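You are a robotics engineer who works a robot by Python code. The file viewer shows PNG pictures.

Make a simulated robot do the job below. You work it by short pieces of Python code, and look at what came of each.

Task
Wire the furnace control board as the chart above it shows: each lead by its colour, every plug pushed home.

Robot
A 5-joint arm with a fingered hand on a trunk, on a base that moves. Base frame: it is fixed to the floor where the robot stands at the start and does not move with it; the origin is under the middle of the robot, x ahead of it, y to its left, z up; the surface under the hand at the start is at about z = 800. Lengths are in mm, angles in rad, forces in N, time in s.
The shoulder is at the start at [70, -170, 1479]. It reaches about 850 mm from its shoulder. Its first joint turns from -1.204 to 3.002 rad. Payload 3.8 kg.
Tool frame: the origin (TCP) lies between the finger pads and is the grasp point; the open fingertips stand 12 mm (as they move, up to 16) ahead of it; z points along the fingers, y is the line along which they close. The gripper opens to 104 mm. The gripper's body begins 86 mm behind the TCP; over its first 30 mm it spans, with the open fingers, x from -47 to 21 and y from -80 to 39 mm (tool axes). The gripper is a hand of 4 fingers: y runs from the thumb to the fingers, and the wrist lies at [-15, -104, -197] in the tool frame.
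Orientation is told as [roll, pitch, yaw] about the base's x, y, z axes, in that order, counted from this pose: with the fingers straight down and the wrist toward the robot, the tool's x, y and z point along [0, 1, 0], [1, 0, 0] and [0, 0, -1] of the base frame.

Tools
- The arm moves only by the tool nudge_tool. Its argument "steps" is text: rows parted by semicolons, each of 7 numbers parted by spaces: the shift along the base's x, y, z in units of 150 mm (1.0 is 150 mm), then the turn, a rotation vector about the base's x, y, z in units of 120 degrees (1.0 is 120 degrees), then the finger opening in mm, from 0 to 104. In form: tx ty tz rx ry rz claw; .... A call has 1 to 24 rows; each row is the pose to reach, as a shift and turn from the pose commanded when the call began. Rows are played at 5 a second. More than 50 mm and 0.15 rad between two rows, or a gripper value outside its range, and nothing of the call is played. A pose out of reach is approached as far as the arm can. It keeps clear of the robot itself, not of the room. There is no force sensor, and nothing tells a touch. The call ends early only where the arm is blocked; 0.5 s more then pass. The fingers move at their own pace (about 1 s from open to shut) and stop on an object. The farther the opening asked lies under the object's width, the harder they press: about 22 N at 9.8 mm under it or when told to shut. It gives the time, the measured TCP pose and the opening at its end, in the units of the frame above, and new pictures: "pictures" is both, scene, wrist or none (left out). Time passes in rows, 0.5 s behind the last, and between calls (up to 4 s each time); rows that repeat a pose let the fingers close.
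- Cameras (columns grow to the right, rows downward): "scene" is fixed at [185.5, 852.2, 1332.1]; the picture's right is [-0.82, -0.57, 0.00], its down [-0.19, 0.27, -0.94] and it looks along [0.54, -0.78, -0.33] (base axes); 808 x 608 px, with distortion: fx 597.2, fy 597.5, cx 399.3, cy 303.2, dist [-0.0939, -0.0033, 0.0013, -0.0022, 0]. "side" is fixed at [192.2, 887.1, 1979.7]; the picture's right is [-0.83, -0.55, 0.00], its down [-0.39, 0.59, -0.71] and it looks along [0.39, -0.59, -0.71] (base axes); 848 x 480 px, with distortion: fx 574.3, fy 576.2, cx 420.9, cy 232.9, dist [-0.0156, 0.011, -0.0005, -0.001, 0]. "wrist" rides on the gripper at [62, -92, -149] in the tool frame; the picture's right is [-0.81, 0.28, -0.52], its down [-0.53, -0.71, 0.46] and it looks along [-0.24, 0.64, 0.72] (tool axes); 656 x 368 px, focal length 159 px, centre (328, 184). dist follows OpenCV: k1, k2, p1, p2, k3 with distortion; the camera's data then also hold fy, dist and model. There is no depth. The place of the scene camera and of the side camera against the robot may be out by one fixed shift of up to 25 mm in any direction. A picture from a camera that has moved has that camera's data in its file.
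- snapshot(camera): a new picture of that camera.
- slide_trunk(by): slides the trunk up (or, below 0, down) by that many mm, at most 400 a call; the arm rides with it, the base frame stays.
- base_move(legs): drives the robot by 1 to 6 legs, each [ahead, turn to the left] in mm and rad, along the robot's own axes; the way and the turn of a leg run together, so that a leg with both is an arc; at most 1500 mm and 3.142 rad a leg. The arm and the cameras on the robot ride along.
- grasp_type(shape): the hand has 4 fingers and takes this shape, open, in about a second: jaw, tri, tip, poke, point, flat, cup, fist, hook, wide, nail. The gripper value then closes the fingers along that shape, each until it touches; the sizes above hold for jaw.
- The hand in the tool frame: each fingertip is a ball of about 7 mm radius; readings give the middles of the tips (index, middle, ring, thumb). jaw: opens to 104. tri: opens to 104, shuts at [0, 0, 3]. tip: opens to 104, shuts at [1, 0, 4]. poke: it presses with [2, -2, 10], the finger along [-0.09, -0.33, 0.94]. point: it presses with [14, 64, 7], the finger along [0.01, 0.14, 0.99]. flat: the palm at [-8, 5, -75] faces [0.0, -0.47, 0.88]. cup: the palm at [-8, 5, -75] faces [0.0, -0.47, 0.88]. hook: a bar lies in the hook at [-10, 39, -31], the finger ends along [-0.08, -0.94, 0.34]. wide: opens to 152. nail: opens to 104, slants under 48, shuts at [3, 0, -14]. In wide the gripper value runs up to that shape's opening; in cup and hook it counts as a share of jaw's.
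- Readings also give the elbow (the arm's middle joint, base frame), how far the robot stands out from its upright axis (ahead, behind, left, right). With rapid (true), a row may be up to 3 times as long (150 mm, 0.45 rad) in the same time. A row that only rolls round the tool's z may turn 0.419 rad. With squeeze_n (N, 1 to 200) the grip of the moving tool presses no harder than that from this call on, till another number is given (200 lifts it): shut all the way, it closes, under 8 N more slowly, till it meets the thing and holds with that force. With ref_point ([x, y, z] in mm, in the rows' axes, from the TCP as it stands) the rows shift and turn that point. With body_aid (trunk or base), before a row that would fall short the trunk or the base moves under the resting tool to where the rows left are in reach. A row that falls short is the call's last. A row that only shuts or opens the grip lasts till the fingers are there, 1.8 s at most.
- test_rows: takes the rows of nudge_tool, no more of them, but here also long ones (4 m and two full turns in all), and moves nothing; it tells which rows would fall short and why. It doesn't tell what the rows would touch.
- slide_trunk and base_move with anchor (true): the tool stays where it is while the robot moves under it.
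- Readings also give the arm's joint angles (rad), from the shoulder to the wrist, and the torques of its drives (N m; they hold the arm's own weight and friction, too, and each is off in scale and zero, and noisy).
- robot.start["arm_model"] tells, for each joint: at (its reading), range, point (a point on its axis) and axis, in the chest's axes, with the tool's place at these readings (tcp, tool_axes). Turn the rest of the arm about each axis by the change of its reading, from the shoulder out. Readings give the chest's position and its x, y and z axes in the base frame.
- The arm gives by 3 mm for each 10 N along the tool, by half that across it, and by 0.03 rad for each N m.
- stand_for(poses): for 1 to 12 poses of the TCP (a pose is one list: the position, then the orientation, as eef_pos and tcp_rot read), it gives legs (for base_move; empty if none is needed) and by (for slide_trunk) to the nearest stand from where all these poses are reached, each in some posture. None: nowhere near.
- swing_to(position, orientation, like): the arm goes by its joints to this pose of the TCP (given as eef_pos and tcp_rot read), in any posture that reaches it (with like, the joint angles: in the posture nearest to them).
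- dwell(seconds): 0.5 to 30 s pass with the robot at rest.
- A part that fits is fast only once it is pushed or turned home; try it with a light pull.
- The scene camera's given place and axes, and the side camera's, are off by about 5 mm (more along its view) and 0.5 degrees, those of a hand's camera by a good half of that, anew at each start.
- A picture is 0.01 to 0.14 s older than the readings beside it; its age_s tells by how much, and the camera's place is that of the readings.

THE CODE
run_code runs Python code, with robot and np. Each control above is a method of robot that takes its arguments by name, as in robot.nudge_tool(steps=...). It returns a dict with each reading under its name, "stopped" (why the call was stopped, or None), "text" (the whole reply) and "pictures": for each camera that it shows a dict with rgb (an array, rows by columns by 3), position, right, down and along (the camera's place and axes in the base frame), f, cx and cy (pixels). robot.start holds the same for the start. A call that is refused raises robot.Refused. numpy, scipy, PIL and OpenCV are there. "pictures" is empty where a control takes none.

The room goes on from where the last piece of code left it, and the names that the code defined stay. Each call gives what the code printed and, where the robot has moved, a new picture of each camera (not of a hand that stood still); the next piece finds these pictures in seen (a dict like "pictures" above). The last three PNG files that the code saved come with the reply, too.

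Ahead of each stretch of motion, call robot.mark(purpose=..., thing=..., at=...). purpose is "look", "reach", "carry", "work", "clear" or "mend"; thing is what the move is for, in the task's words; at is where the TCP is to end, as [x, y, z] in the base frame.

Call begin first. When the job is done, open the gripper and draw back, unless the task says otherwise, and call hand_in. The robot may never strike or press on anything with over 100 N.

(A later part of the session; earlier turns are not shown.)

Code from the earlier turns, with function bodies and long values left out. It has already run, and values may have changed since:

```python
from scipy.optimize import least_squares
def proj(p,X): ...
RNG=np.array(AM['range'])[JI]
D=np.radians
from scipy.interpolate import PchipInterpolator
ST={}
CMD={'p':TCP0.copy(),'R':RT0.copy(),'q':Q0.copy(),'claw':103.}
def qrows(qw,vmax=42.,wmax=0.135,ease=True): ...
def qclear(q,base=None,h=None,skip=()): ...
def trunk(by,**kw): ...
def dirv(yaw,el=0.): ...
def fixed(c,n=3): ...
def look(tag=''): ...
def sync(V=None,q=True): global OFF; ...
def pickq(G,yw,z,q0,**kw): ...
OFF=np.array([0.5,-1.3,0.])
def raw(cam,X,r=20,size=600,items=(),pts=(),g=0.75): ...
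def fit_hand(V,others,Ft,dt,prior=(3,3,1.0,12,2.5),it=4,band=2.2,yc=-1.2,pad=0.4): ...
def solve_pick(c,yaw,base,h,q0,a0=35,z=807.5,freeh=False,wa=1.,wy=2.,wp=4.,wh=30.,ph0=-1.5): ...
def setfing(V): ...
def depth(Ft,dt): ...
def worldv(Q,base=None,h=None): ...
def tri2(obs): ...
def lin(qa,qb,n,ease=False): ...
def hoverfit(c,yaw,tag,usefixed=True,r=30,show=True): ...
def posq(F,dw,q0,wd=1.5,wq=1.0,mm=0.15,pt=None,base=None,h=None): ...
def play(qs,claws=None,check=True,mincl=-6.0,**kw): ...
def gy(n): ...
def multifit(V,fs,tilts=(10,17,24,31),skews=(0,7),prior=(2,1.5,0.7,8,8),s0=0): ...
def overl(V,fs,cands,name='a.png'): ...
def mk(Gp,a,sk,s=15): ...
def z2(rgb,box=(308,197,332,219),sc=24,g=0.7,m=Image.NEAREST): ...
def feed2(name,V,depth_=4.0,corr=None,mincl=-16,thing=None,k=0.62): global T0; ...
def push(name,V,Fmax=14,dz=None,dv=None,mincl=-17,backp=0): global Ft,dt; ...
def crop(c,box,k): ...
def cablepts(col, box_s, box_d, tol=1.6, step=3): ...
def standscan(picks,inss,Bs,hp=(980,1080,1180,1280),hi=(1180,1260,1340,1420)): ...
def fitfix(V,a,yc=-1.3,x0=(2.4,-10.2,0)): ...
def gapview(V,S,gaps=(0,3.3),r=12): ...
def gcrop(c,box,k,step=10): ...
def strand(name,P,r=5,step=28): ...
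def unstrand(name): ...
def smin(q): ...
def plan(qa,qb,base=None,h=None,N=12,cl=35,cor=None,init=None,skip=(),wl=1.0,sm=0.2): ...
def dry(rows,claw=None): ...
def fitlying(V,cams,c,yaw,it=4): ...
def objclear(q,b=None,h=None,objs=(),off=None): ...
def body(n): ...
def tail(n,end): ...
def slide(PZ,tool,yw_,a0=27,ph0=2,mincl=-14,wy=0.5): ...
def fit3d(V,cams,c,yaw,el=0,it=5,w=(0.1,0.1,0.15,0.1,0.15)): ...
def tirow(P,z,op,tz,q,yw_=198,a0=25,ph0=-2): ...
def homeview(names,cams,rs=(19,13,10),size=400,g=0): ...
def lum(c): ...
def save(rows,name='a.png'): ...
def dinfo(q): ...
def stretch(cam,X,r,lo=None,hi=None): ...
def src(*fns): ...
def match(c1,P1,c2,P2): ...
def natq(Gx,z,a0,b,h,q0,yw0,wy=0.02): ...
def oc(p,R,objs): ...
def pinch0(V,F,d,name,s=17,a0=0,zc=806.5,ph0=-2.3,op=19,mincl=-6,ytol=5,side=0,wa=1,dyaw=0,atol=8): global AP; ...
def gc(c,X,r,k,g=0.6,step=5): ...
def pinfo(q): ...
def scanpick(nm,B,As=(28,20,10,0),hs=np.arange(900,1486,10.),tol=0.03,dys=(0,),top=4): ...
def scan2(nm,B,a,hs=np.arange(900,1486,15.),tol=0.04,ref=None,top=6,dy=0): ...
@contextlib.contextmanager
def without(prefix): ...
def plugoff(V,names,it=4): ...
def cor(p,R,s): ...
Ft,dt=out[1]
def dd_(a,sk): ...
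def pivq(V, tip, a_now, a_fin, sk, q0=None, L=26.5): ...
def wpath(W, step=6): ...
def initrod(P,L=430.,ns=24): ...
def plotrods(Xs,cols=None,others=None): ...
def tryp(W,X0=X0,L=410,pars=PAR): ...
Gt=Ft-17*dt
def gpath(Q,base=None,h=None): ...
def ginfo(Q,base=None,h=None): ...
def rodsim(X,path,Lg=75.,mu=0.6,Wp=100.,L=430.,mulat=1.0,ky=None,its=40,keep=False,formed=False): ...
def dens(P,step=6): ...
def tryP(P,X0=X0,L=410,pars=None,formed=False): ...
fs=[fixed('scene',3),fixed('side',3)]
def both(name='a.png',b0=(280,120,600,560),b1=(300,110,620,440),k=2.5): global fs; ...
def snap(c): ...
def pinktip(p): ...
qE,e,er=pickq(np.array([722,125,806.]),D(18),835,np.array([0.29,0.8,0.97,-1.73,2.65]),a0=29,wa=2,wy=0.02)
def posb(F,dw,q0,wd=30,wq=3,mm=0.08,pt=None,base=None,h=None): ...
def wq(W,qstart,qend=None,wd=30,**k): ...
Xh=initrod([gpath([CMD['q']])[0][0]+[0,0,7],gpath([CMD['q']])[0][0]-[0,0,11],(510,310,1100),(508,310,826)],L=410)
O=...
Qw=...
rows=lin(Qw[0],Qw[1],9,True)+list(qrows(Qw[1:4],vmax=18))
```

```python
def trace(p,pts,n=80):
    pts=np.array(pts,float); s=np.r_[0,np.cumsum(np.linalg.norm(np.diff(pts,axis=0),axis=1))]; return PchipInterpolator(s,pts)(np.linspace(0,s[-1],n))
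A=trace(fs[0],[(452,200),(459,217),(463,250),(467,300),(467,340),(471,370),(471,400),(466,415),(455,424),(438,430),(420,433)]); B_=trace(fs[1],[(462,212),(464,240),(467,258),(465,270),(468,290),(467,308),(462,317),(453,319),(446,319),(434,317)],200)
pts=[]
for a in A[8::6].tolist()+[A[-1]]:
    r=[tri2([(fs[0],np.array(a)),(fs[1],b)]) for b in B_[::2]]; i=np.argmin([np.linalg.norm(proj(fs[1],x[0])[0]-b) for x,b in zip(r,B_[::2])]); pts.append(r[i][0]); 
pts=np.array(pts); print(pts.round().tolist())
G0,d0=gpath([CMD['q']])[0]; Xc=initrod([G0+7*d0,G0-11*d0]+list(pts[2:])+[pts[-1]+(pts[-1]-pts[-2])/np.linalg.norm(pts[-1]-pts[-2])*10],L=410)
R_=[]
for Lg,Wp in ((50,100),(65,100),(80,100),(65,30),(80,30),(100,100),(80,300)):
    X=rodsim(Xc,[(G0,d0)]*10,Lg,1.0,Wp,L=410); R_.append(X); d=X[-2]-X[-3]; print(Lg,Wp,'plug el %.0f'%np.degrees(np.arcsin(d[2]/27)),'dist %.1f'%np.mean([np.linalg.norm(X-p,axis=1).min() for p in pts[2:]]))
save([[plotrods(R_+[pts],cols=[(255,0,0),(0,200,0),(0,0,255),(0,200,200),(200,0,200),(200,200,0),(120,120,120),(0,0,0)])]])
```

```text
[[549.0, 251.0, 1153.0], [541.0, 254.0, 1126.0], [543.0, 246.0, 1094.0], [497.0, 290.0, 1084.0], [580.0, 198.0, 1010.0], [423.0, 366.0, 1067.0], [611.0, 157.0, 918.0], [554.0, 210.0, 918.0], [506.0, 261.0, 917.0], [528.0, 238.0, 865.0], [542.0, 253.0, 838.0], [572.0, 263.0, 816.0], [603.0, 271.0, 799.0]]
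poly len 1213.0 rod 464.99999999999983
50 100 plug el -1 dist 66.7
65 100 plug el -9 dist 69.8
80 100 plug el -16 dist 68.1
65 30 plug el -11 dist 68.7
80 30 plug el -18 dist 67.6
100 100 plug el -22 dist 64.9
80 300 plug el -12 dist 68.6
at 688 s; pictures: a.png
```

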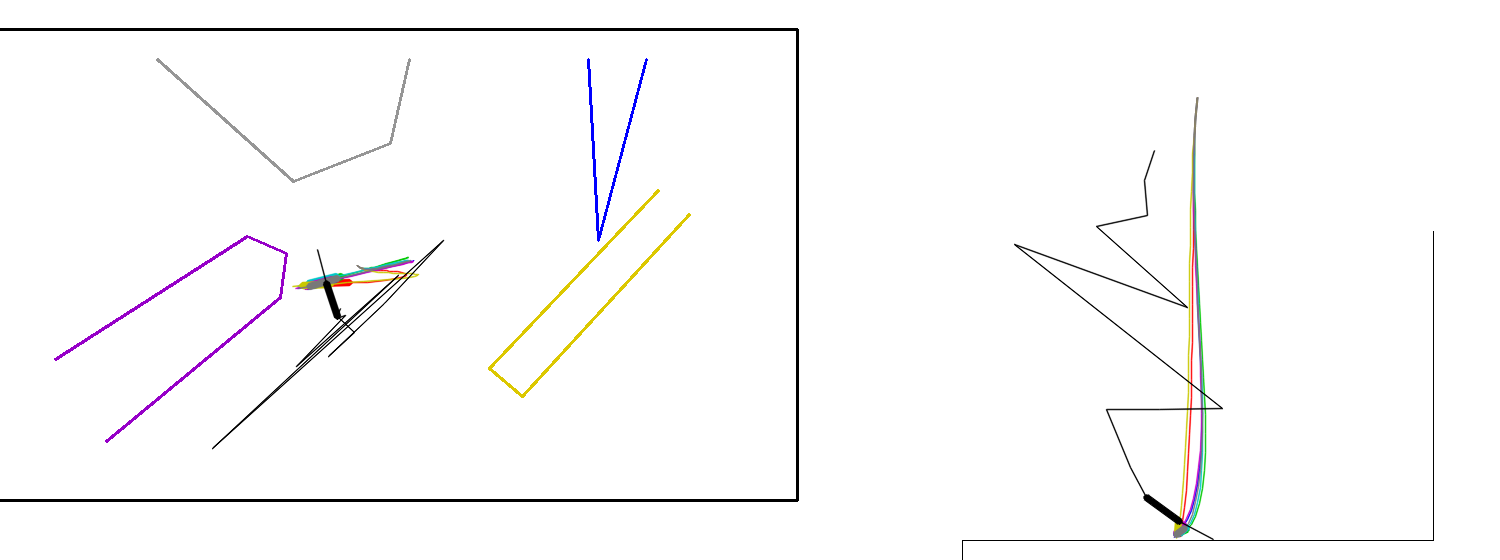

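```python
Xc=initrod([G0+7*d0,G0-11*d0,(565,232,1100),(545,232,1000),(530,236,900),(535,245,845),(570,261,818),(595,274,806),(604,278,801)],L=410)
PP=[(75,1.,100,.05,None),(90,1.,100,0.05,None),(90,.7,100,0.3,None),(100,1.,60,0.05,None),(100,1.,200,0.05,None)]
ims=[]
for W in ((((548,205,1120),30,60),((550,165,1020),30,52),((620,138,920),25,42)),(((600,190,1100),30,60),((640,150,1000),30,52),((690,128,900),25,42)),(((590,160,1120),30,60),((620,110,1030),30,52),((680,110,920),25,42))):
    Qx=wq(W,CMD['q'],qE,mm=0.045)+[qE]; print([qclear(q)[0][0] for q in qrows(Qx)]); O=tryP(gpath(Qx),X0=Xc,pars=PP); ims.append([plotrods([o[-1] for o in O])])
save(ims)
```

```text
poly len 452.0 rod 464.99999999999983
[131.5, 127.6, 124.3, 121.7, 122.4, 106.3, 82.8, 65.7, 54.1, 45.4, 42.4, 42.7, 29.2, 23.4, 18.9, 17.4]
[(561, 292, 68, 502), (413, 283, 112, 409), (538, 302, 69, 498), (355, 241, 127, 349), (362, 260, 125, 355)]
[131.6, 128.1, 125.5, 122.6, 110.4, 83.7, 58.9, 45.3, 43.3, 44.0, 35.4, 23.2, 17.5, 17.4]
[(578, 275, 97, 570), (585, 275, 88, 566), (598, 274, 69, 552), (453, 238, 114, 449), (552, 277, 87, 548)]
[132.8, 134.1, 138.0, 140.6, 138.4, 117.6, 85.2, 55.1, 35.7, 21.5, 16.7, 19.0, 23.7, 31.8, 33.6, 20.6, 17.0, 17.4]
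[(583, 274, 97, 570), (595, 275, 90, 566), (602, 274, 67, 549), (456, 243, 112, 452), (551, 278, 86, 545)]
at 688 s; pictures: a.png
```

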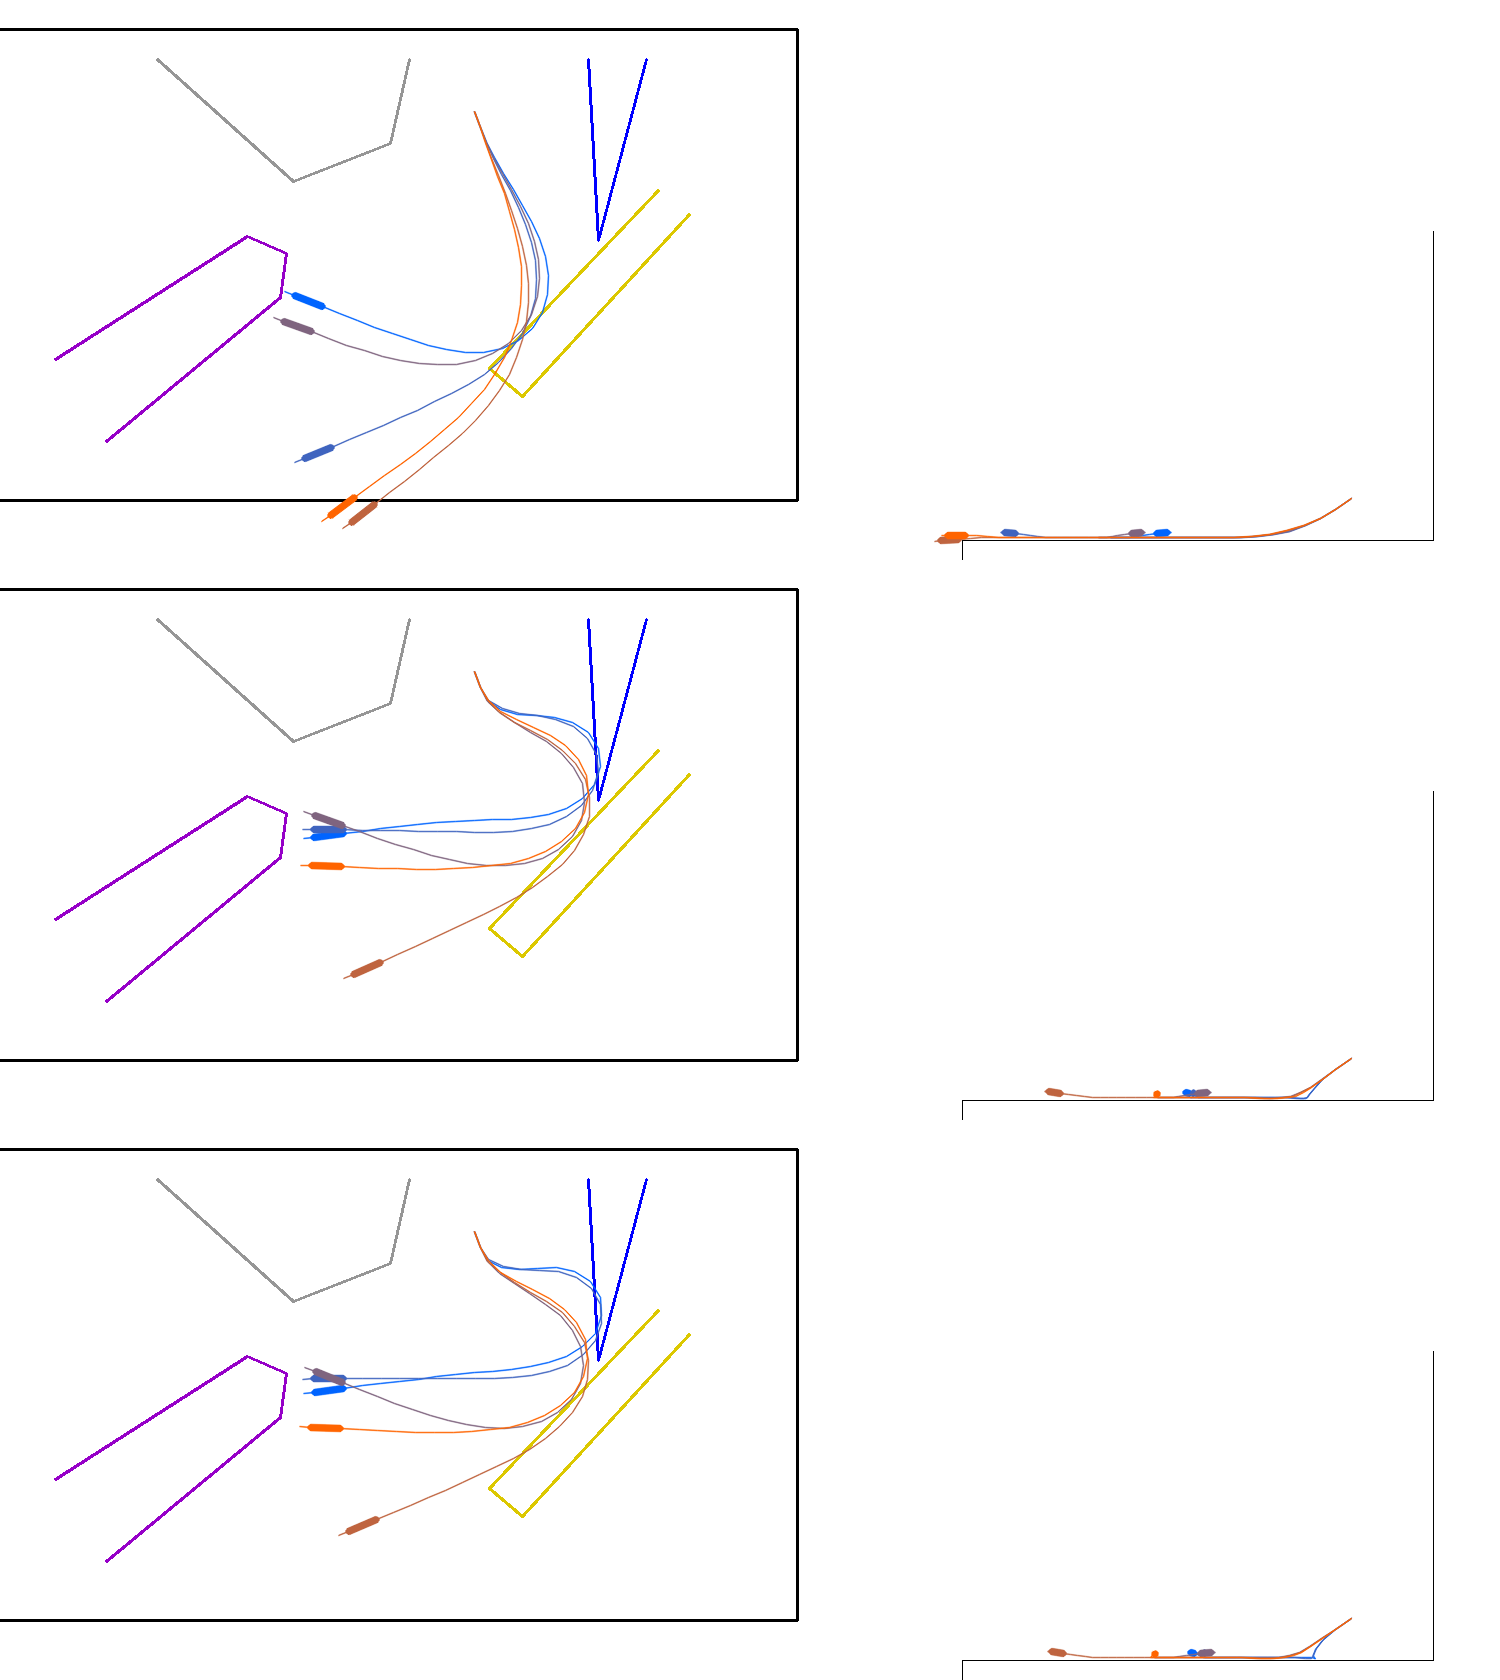

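```python
Qx=wq((((572,202,1110),30,60),((580,165,1010),30,52),((640,138,915),25,42)),CMD['q'],qE,mm=0.045)+[qE]; O=tryP(gpath(Qx),X0=Xc,pars=PP)
rows=qrows(Qx,vmax=26); gz=np.array([g[0][2] for g in gpath(rows)]); k=int((gz>940).sum()); print(k,len(rows))
play(rows[:k]); rest=rows[k:]; both(k=3,b0=(320,250,600,500),b1=(340,170,620,400))
```

```text
[(592, 276, 72, 539), (508, 286, 92, 507), (597, 274, 58, 527), (386, 231, 126, 380), (420, 267, 112, 415)]
11 19
t 691.4 stop None | tcp [613.9 157.2 947.2] meas-cmd [-3.2  2.9  1.6] [-0.001  0.004  0.002] open 4.5 | base [  41.7 -181.1   88.1] h 1263.1 | q [-0.208  0.988  2.004 -1.967  2.93 ] dq [ 0.009 -0.004  0.002 -0.005 -0.011]
at 692 s; pictures: scene, wrist, side, a.png
```

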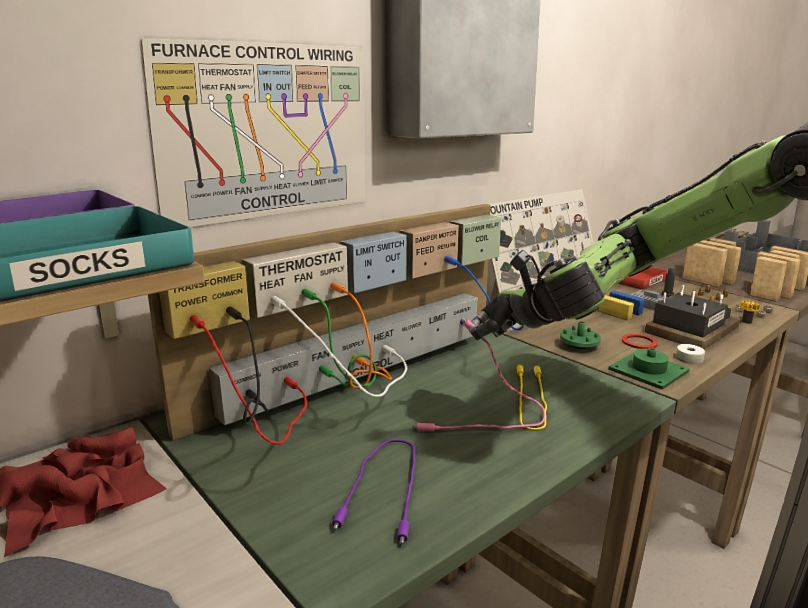

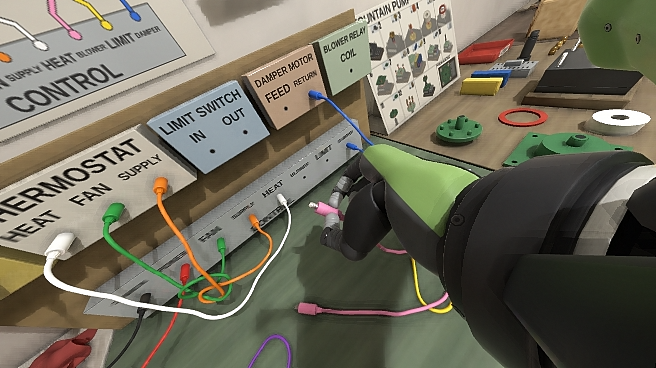

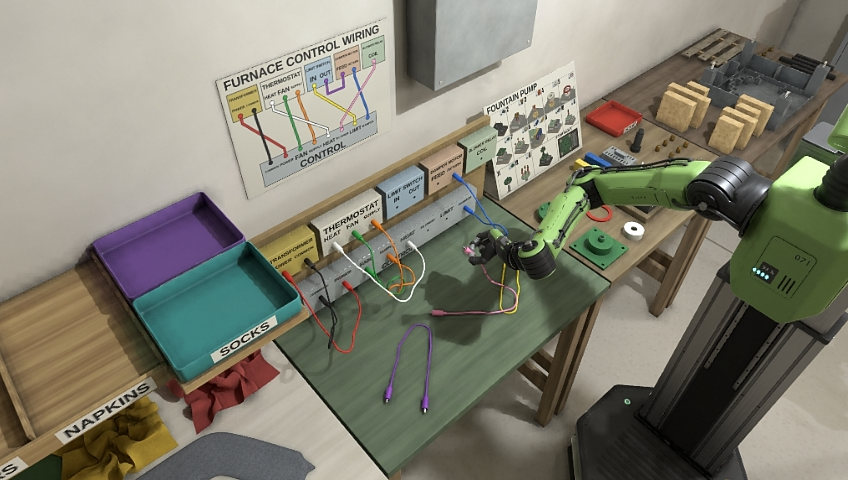

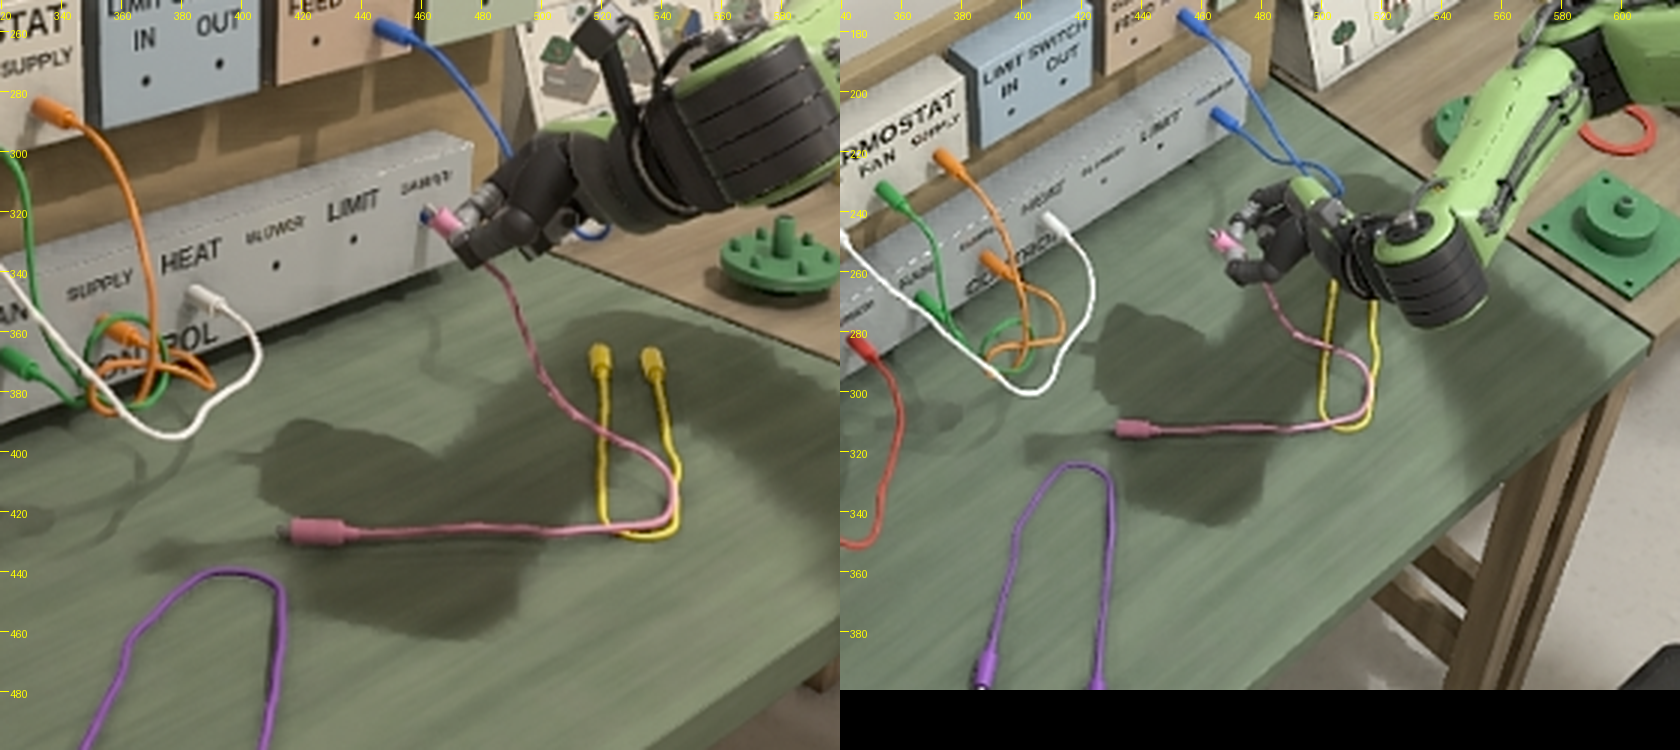

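```python
play(rest); V=look('above setdown'); setfing(V); both(k=3,b0=(320,250,600,500),b1=(340,170,620,400))
Ft,dt=fit_hand(V,fs,Ft,dt,prior=(3,3,1.5,12,6)); print(depth(Ft,dt)); print((V['tp']+V['tR']@Ft).round(1),(V['tR']@dt).round(2))
```

```text
t 693.9 stop None | tcp [727.5 126.5 822.2] meas-cmd [-1.6  1.5  1.6] [-0.001  0.001 -0.   ] open 4.5 | base [  41.6 -181.3   88.1] h 1263.1 | q [ 0.298  0.798  0.96  -1.735  2.653] dq [-0.001 -0.001  0.008 -0.008 -0.   ]
view 2 holes rms 0.05 dx [ 0.06  -0.555 -0.295 -0.     0.     0.   ] tcp [725.8 126.2 822. ] vs reading [-1.7 -0.3 -0.2]
in hand: moved [ 4.7 -3.8 -2.2  2.2  5.5] sd [0.5 1.  0.7 3.5 2.6] | s=-15 pt [  8.9  -5.  -16.9] tilt -1.5 skew -0.1
pinch at s=-21.8, plug axis -2.9 mm beyond the tips
[737.1 134.2 848.6] [0.84 0.17 0.51]
at 694 s; pictures: scene, wrist, side, a.png
```

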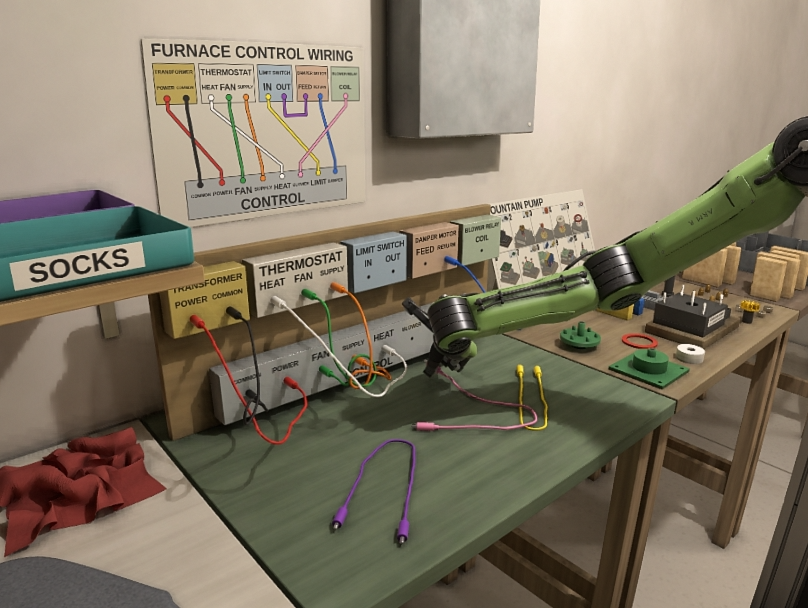

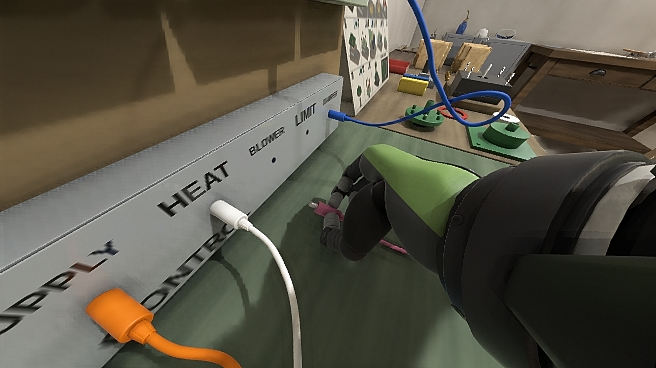

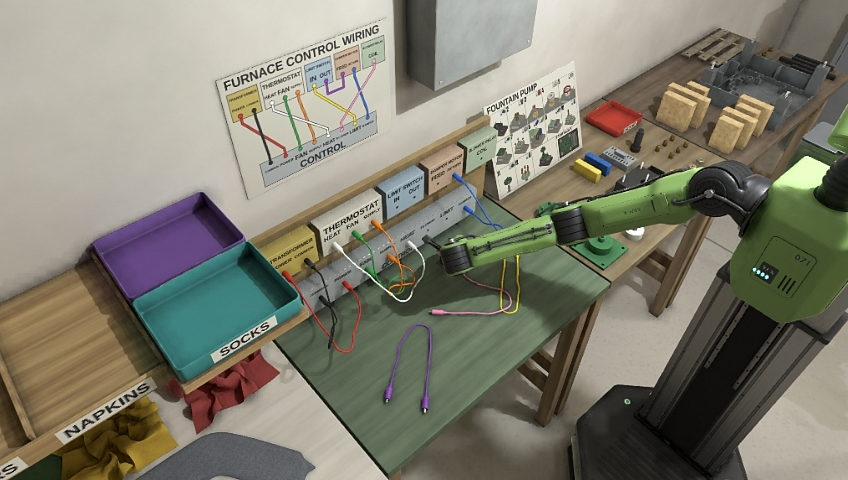

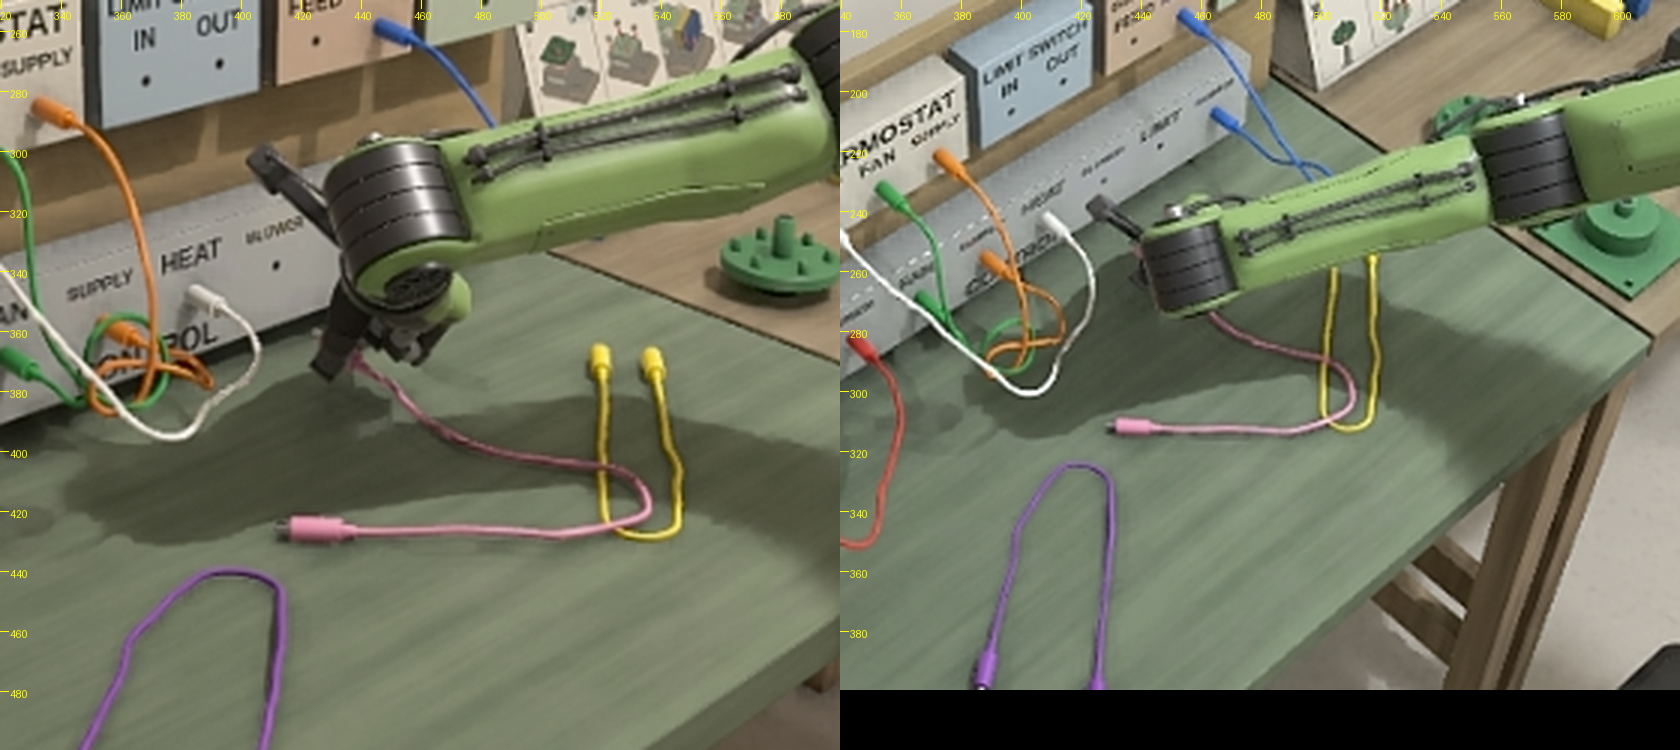

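```python
sync(V); Gs=np.array([722,125,806.])
qb,e,er=pickq(Gs,D(18),808.5,CMD['q'],a0=29,wa=2,wy=0.02); print(e,er,qclear(qb))
play(lin(CMD['q'],qb,4,True)); play([qb]*2,22)
V=look('set down'); setfing(V); print((V['tp']+V['tips'][[0,3]]@V['tR'].T).round(1))
F,d=fitlying(V,[V['cam']],Gs+8*dirv(D(15),0),D(15)); fs=[fixed('scene'),fixed('side')]
save([[raw(V['cam'],F-12*d,r=26,size=600,items=[(F,d)],g=0.55),raw(fs[0],F-12*d,r=22,size=600,items=[(F,d)],g=0.55)]])
```

```text
[29.   2.  -1.5] 0.0 ((3.1, 15, 'table'), 230)
t 695.2 stop None | tcp [728.  126.7 796.3] meas-cmd [0.6 2.1 2.5] [ 0.001  0.    -0.   ] open 6.0 | base [  39.4 -181.9   88.1] h 1262.9 | q [ 0.204  0.791  1.002 -1.595  2.599] dq [ 0.008  0.002 -0.003  0.    -0.006]
t 696.9 stop None | tcp [727.7 126.2 793.9] meas-cmd [ 0.7  2.3 -0.1] [ 0.001  0.003 -0.001] open 20.8 | base [  39.5 -182.7   88.1] h 1263.7 | q [ 0.202  0.787  1.    -1.593  2.602] dq [ 0.006 -0.002 -0.005  0.002 -0.003]
view 2 holes rms 0.02 dx [ 0.011  0.271  0.103 -0.    -0.     0.   ] tcp [727.5 125.9 793.9] vs reading [-0.2 -0.4  0. ]
[[729.3 109.7 807.2]
 [716.2 139.7 810.2]]
front [738.3 136.1 805.5] yaw 36.7
at 697 s; pictures: scene, wrist, side, a.png
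```

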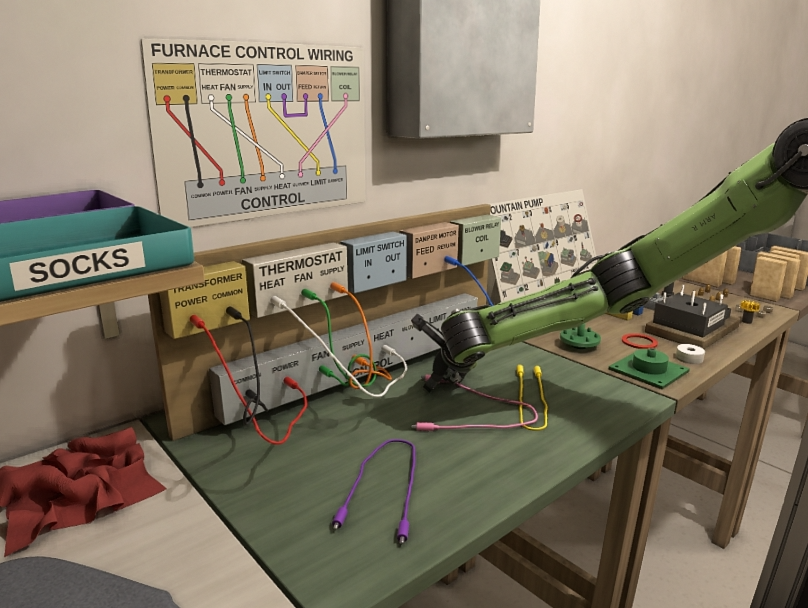

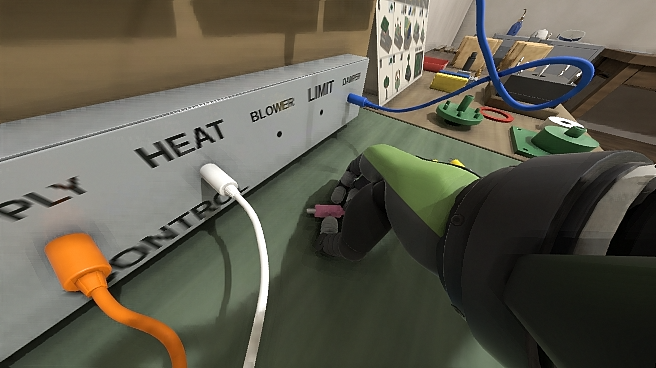

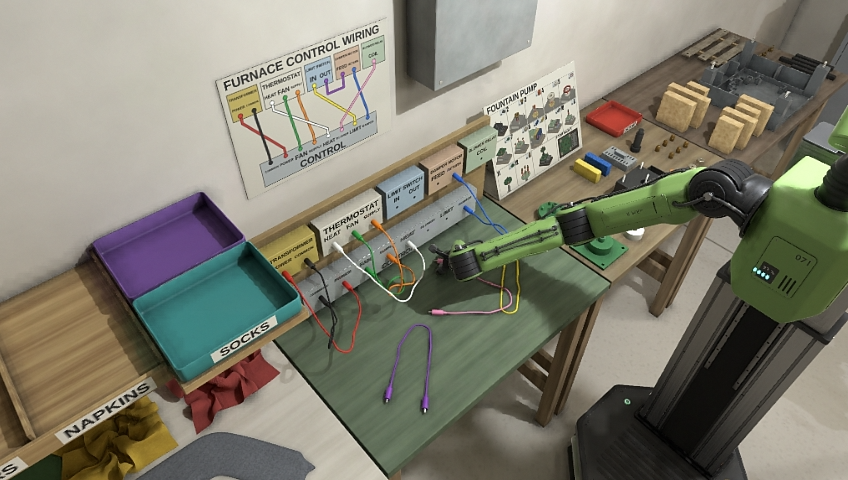

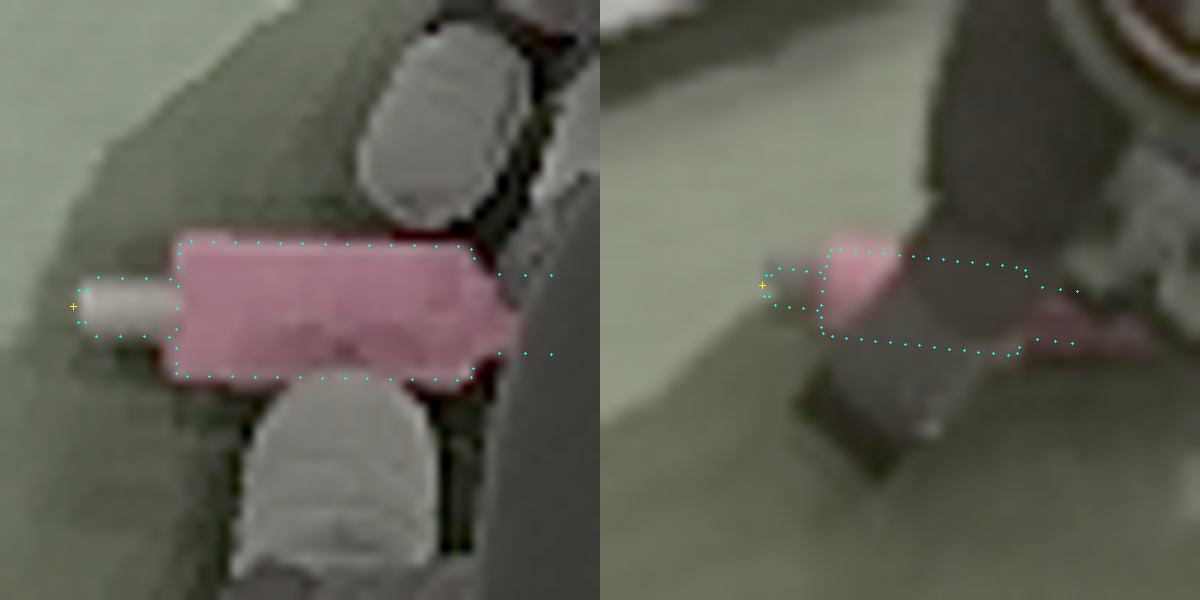

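```python
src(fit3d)
fs=[fixed('scene',6),fixed('side',6)]
```

```text
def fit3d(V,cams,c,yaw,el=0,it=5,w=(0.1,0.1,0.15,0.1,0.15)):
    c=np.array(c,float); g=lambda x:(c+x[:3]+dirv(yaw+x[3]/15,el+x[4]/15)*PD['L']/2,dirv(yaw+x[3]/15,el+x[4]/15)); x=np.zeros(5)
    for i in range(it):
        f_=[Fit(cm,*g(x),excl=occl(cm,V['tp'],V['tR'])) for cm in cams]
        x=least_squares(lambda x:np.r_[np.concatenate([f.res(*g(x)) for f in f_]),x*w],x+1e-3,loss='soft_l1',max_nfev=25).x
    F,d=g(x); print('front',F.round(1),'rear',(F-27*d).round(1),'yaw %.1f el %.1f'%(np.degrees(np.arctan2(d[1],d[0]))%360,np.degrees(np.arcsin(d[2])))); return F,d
at 697 s; pictures: none, as the robot has not moved
```

```python
F,d=fit3d(V,[V['cam'],fs[0],fs[1]],F-13.75*d+[0,0,1],D(30),D(8))
save([[raw(V['cam'],F-12*d,r=26,size=500,items=[(F,d)],g=0.55),raw(fs[0],F-12*d,r=22,size=500,items=[(F,d)],g=0.55),raw(fs[1],F-12*d,r=16,size=500,items=[(F,d)],g=0.55)],[raw(V['cam'],F-12*d,r=46,size=500,g=0.55),raw(fs[0],F-12*d,r=45,size=500,g=0.55),raw(fs[1],F-12*d,r=36,size=500,g=0.55)]])
```

```text
front [733.5 140.8 815.7] rear [717.2 121.4 806.5] yaw 50.0 el 20.0
at 697 s; pictures: a.png
```

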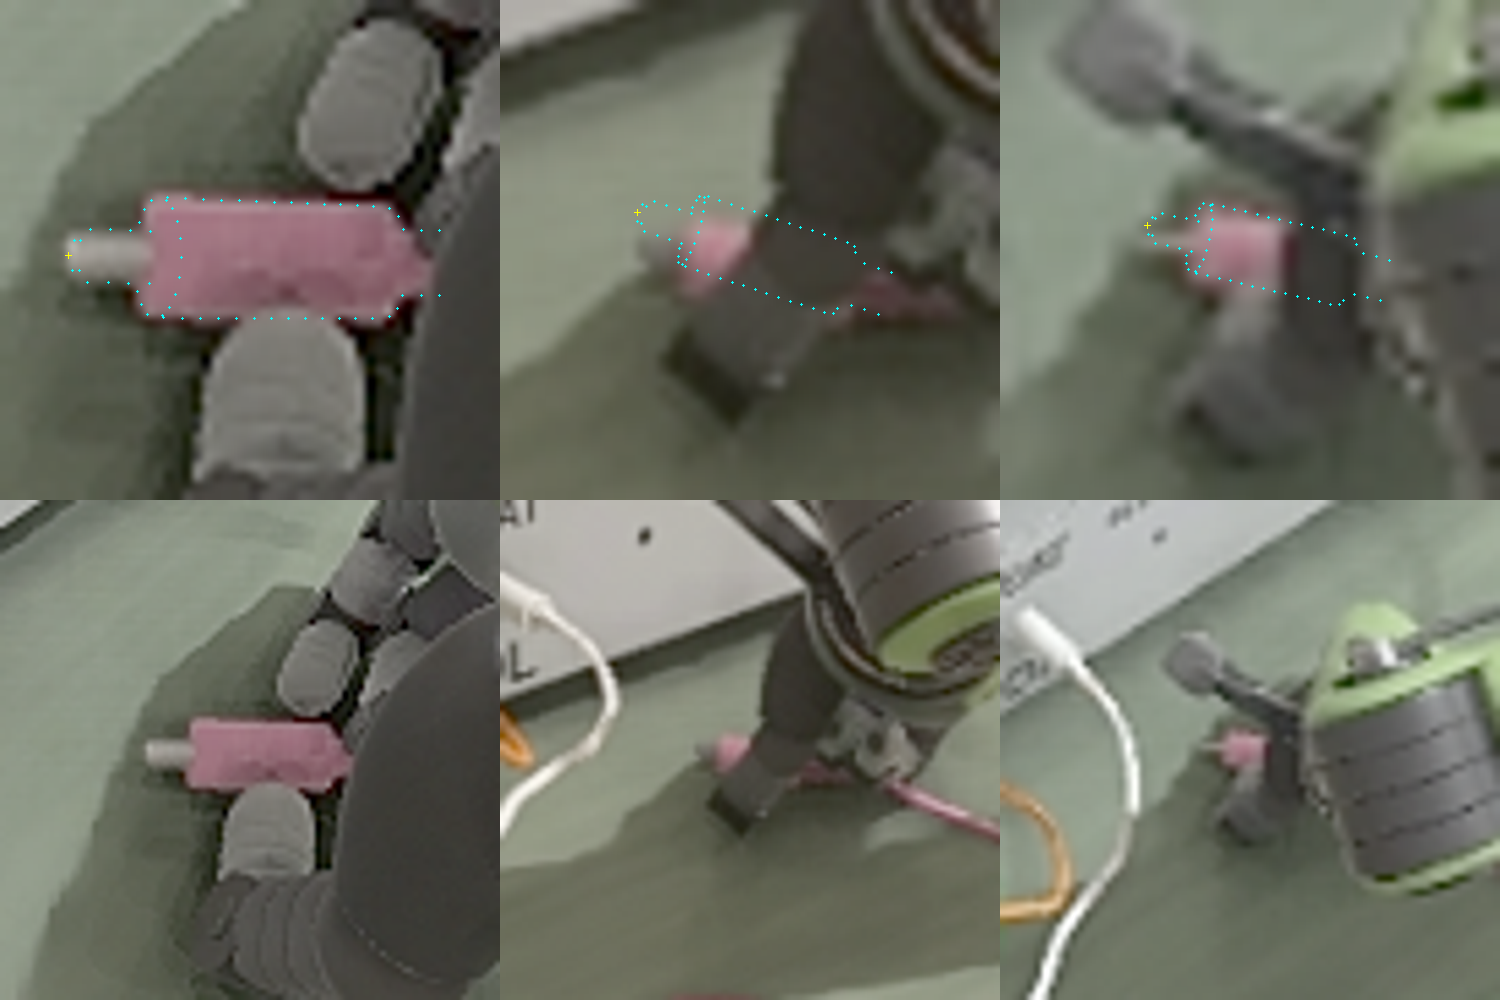

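```python
X=F-8*d
save([[gc(V['cam'],X,24,12,g=0.55),gc(fs[0],X,18,16,g=0.5),gc(fs[1],X,18,16,g=0.5)]])
for nm,(F_,d_) in dict(flat=(np.array([738.3,136.1,805.5]),dirv(D(36.7),0)),up=(F,d)).items(): print(nm,[proj(c,np.array([F_+10*d_,F_,F_-27*d_,F_-45*d_])).round(1).tolist() for c in (V['cam'],fs[0],fs[1])])
```

```text
flat [[[305.7, 210.0], [314.9, 210.1], [339.6, 210.6], [355.8, 210.8]], [[420.3, 377.4], [425.3, 377.9], [439.0, 379.3], [448.2, 380.2]], [[433.7, 259.8], [437.2, 260.4], [446.8, 261.9], [453.2, 262.8]]]
up [[[306.4, 210.0], [315.8, 210.2], [338.6, 210.7], [352.1, 211.0]], [[420.5, 373.1], [425.3, 374.7], [438.3, 378.9], [446.9, 381.8]], [[433.9, 258.9], [437.2, 259.7], [446.3, 261.8], [452.3, 263.1]]]
at 697 s; pictures: a.png
```

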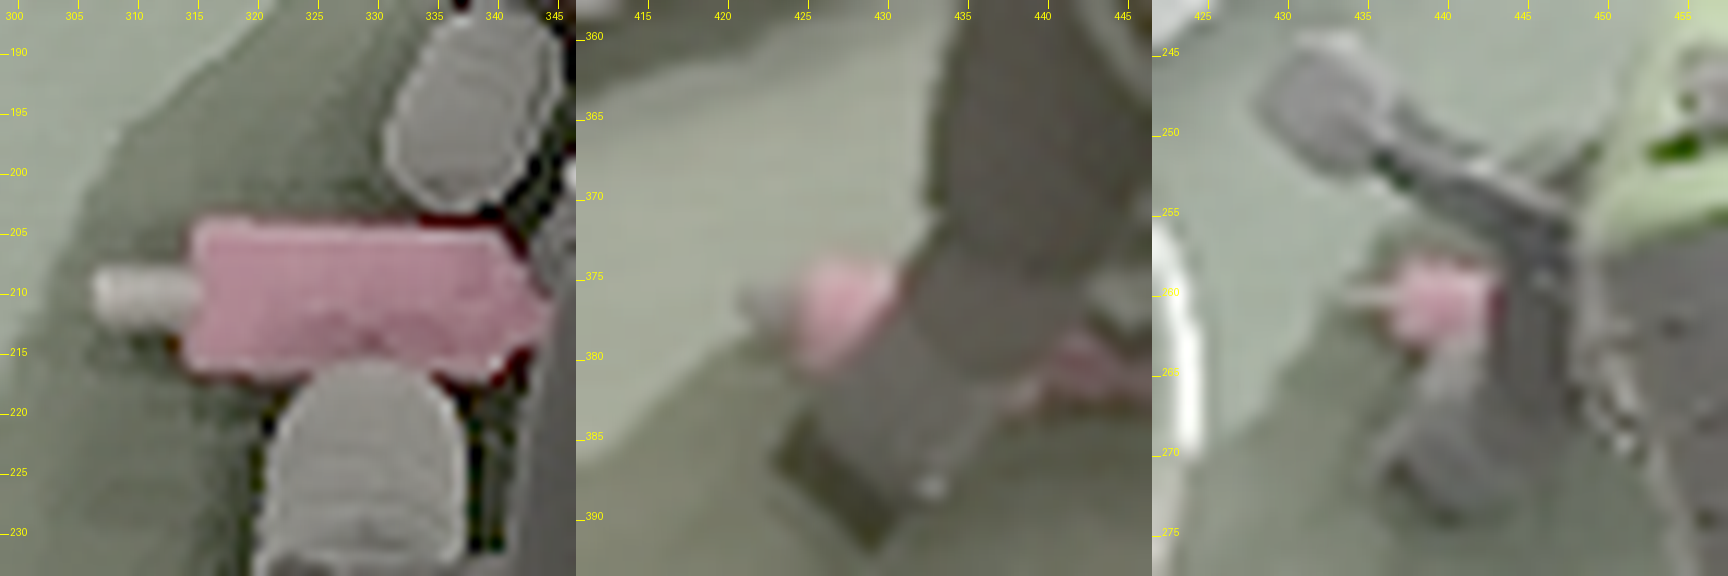

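```python
sync(V); d=dirv(D(39),0); F=np.array([737.2,137.2,805.5]); G=F-17.5*d
for h in (1263,1280,1300,1320):
  for a0 in (28,30,32):
    q,_,e,er=solve_pick(G-OFF,D(39),ST['base'],h,CMD['q'],a0=a0,z=806.2,wa=2,wy=0.02); print(h,a0,q.round(2),e,er,qclear(q,ST['base'],h))
print(pickq(G,D(39),806.2,CMD['q'],a0=30,wa=2,wy=1.5))
```

```text
1263 28 [ 0.21  0.79  0.98 -1.58  2.58] [ 28.  -18.4  -1.5] 0.0 ((2.1, 5, 'table'), 230)
1263 30 [ 0.14  0.8   1.06 -1.55  2.59] [ 30.  -14.3  -1.5] 0.0 ((0.8, 15, 'table'), 233)
1263 32 [ 0.06  0.82  1.14 -1.5   2.6 ] [32.  -9.5 -1.5] 0.0 ((-0.4, 15, 'table'), 237)
1280 28 [ 0.14  0.79  1.02 -1.48  2.53] [ 28.  -10.8  -1.5] 0.0 ((2.1, 5, 'table'), 231)
1280 30 [ 0.05  0.8   1.1  -1.42  2.54] [30.  -5.8 -1.5] 0.0 ((0.8, 15, 'table'), 235)
1280 32 [-0.04  0.83  1.18 -1.35  2.55] [32.   0.2 -1.5] 0.0 ((-0.4, 15, 'table'), 239)
1300 28 [ 0.03  0.79  1.07 -1.31  2.47] [28.   0.5 -1.5] 0.0 ((2.1, 5, 'table'), 234)
1300 30 [-0.07  0.82  1.15 -1.22  2.47] [30.   7.2 -1.5] 0.0 ((0.8, 15, 'table'), 238)
1300 32 [-0.19  0.86  1.21 -1.06  2.47] [32.  16.9 -1.5] 0.0 ((-0.4, 15, 'table'), 244)
1320 28 [-0.09  0.81  1.1  -1.07  2.37] [28.  15.3 -1.5] 0.0 ((2.1, 5, 'table'), 237)
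1320 30 [-0.21  0.85  1.15 -0.89  2.36] [30.  26.  -1.5] 0.0 ((-1.5, 29, 'blue#14'), 243)
1320 32 [-0.34  0.91  1.12 -0.53  2.28] [32.  44.1 -1.5] 0.0 ((-52.0, 29, 'blue#14'), 250)
(array([-0.037,  0.843,  1.222, -1.416,  2.567]), array([32.5, -1.5, -2.6]), 0.01)
at 697 s; pictures: none, as the robot has not moved
```

```python
trunk(24); V,F,d=hoverfit(F-13.75*d,D(39),'regrip hover',r=26); sync(V)
yw=np.arctan2(d[1],d[0]); print(pickq(F-17.5*d,yw,806.2,CMD['q'],a0=29.5,wa=2,wy=1.5))
```

```text
t 698.5 stop None | tcp [727.  126.6 815. ] meas-cmd [ 0.1  0.1 -1.6] [-0.002 -0.    -0.001] open 22.9 | base [  40.2 -181.4   88.1] h 1287.5 | q [ 0.201  0.787  1.    -1.593  2.602] dq [-0.001  0.     0.     0.     0.   ]
view 2 holes rms 0.01 dx [ 0.089  0.217 -0.179  0.     0.     0.   ] tcp [727.1 126.4 815.8] vs reading [ 0.1 -0.2  0.8]
plug front [736.5 139.7 805.5] yaw 42.3 moved [-0.2  1.9  0.9]
(array([-0.037,  0.822,  1.162, -1.311,  2.505]), array([30.5, -0.5, -1.9]), 0.0)
at 698 s; pictures: scene, wrist, side, a.png
```

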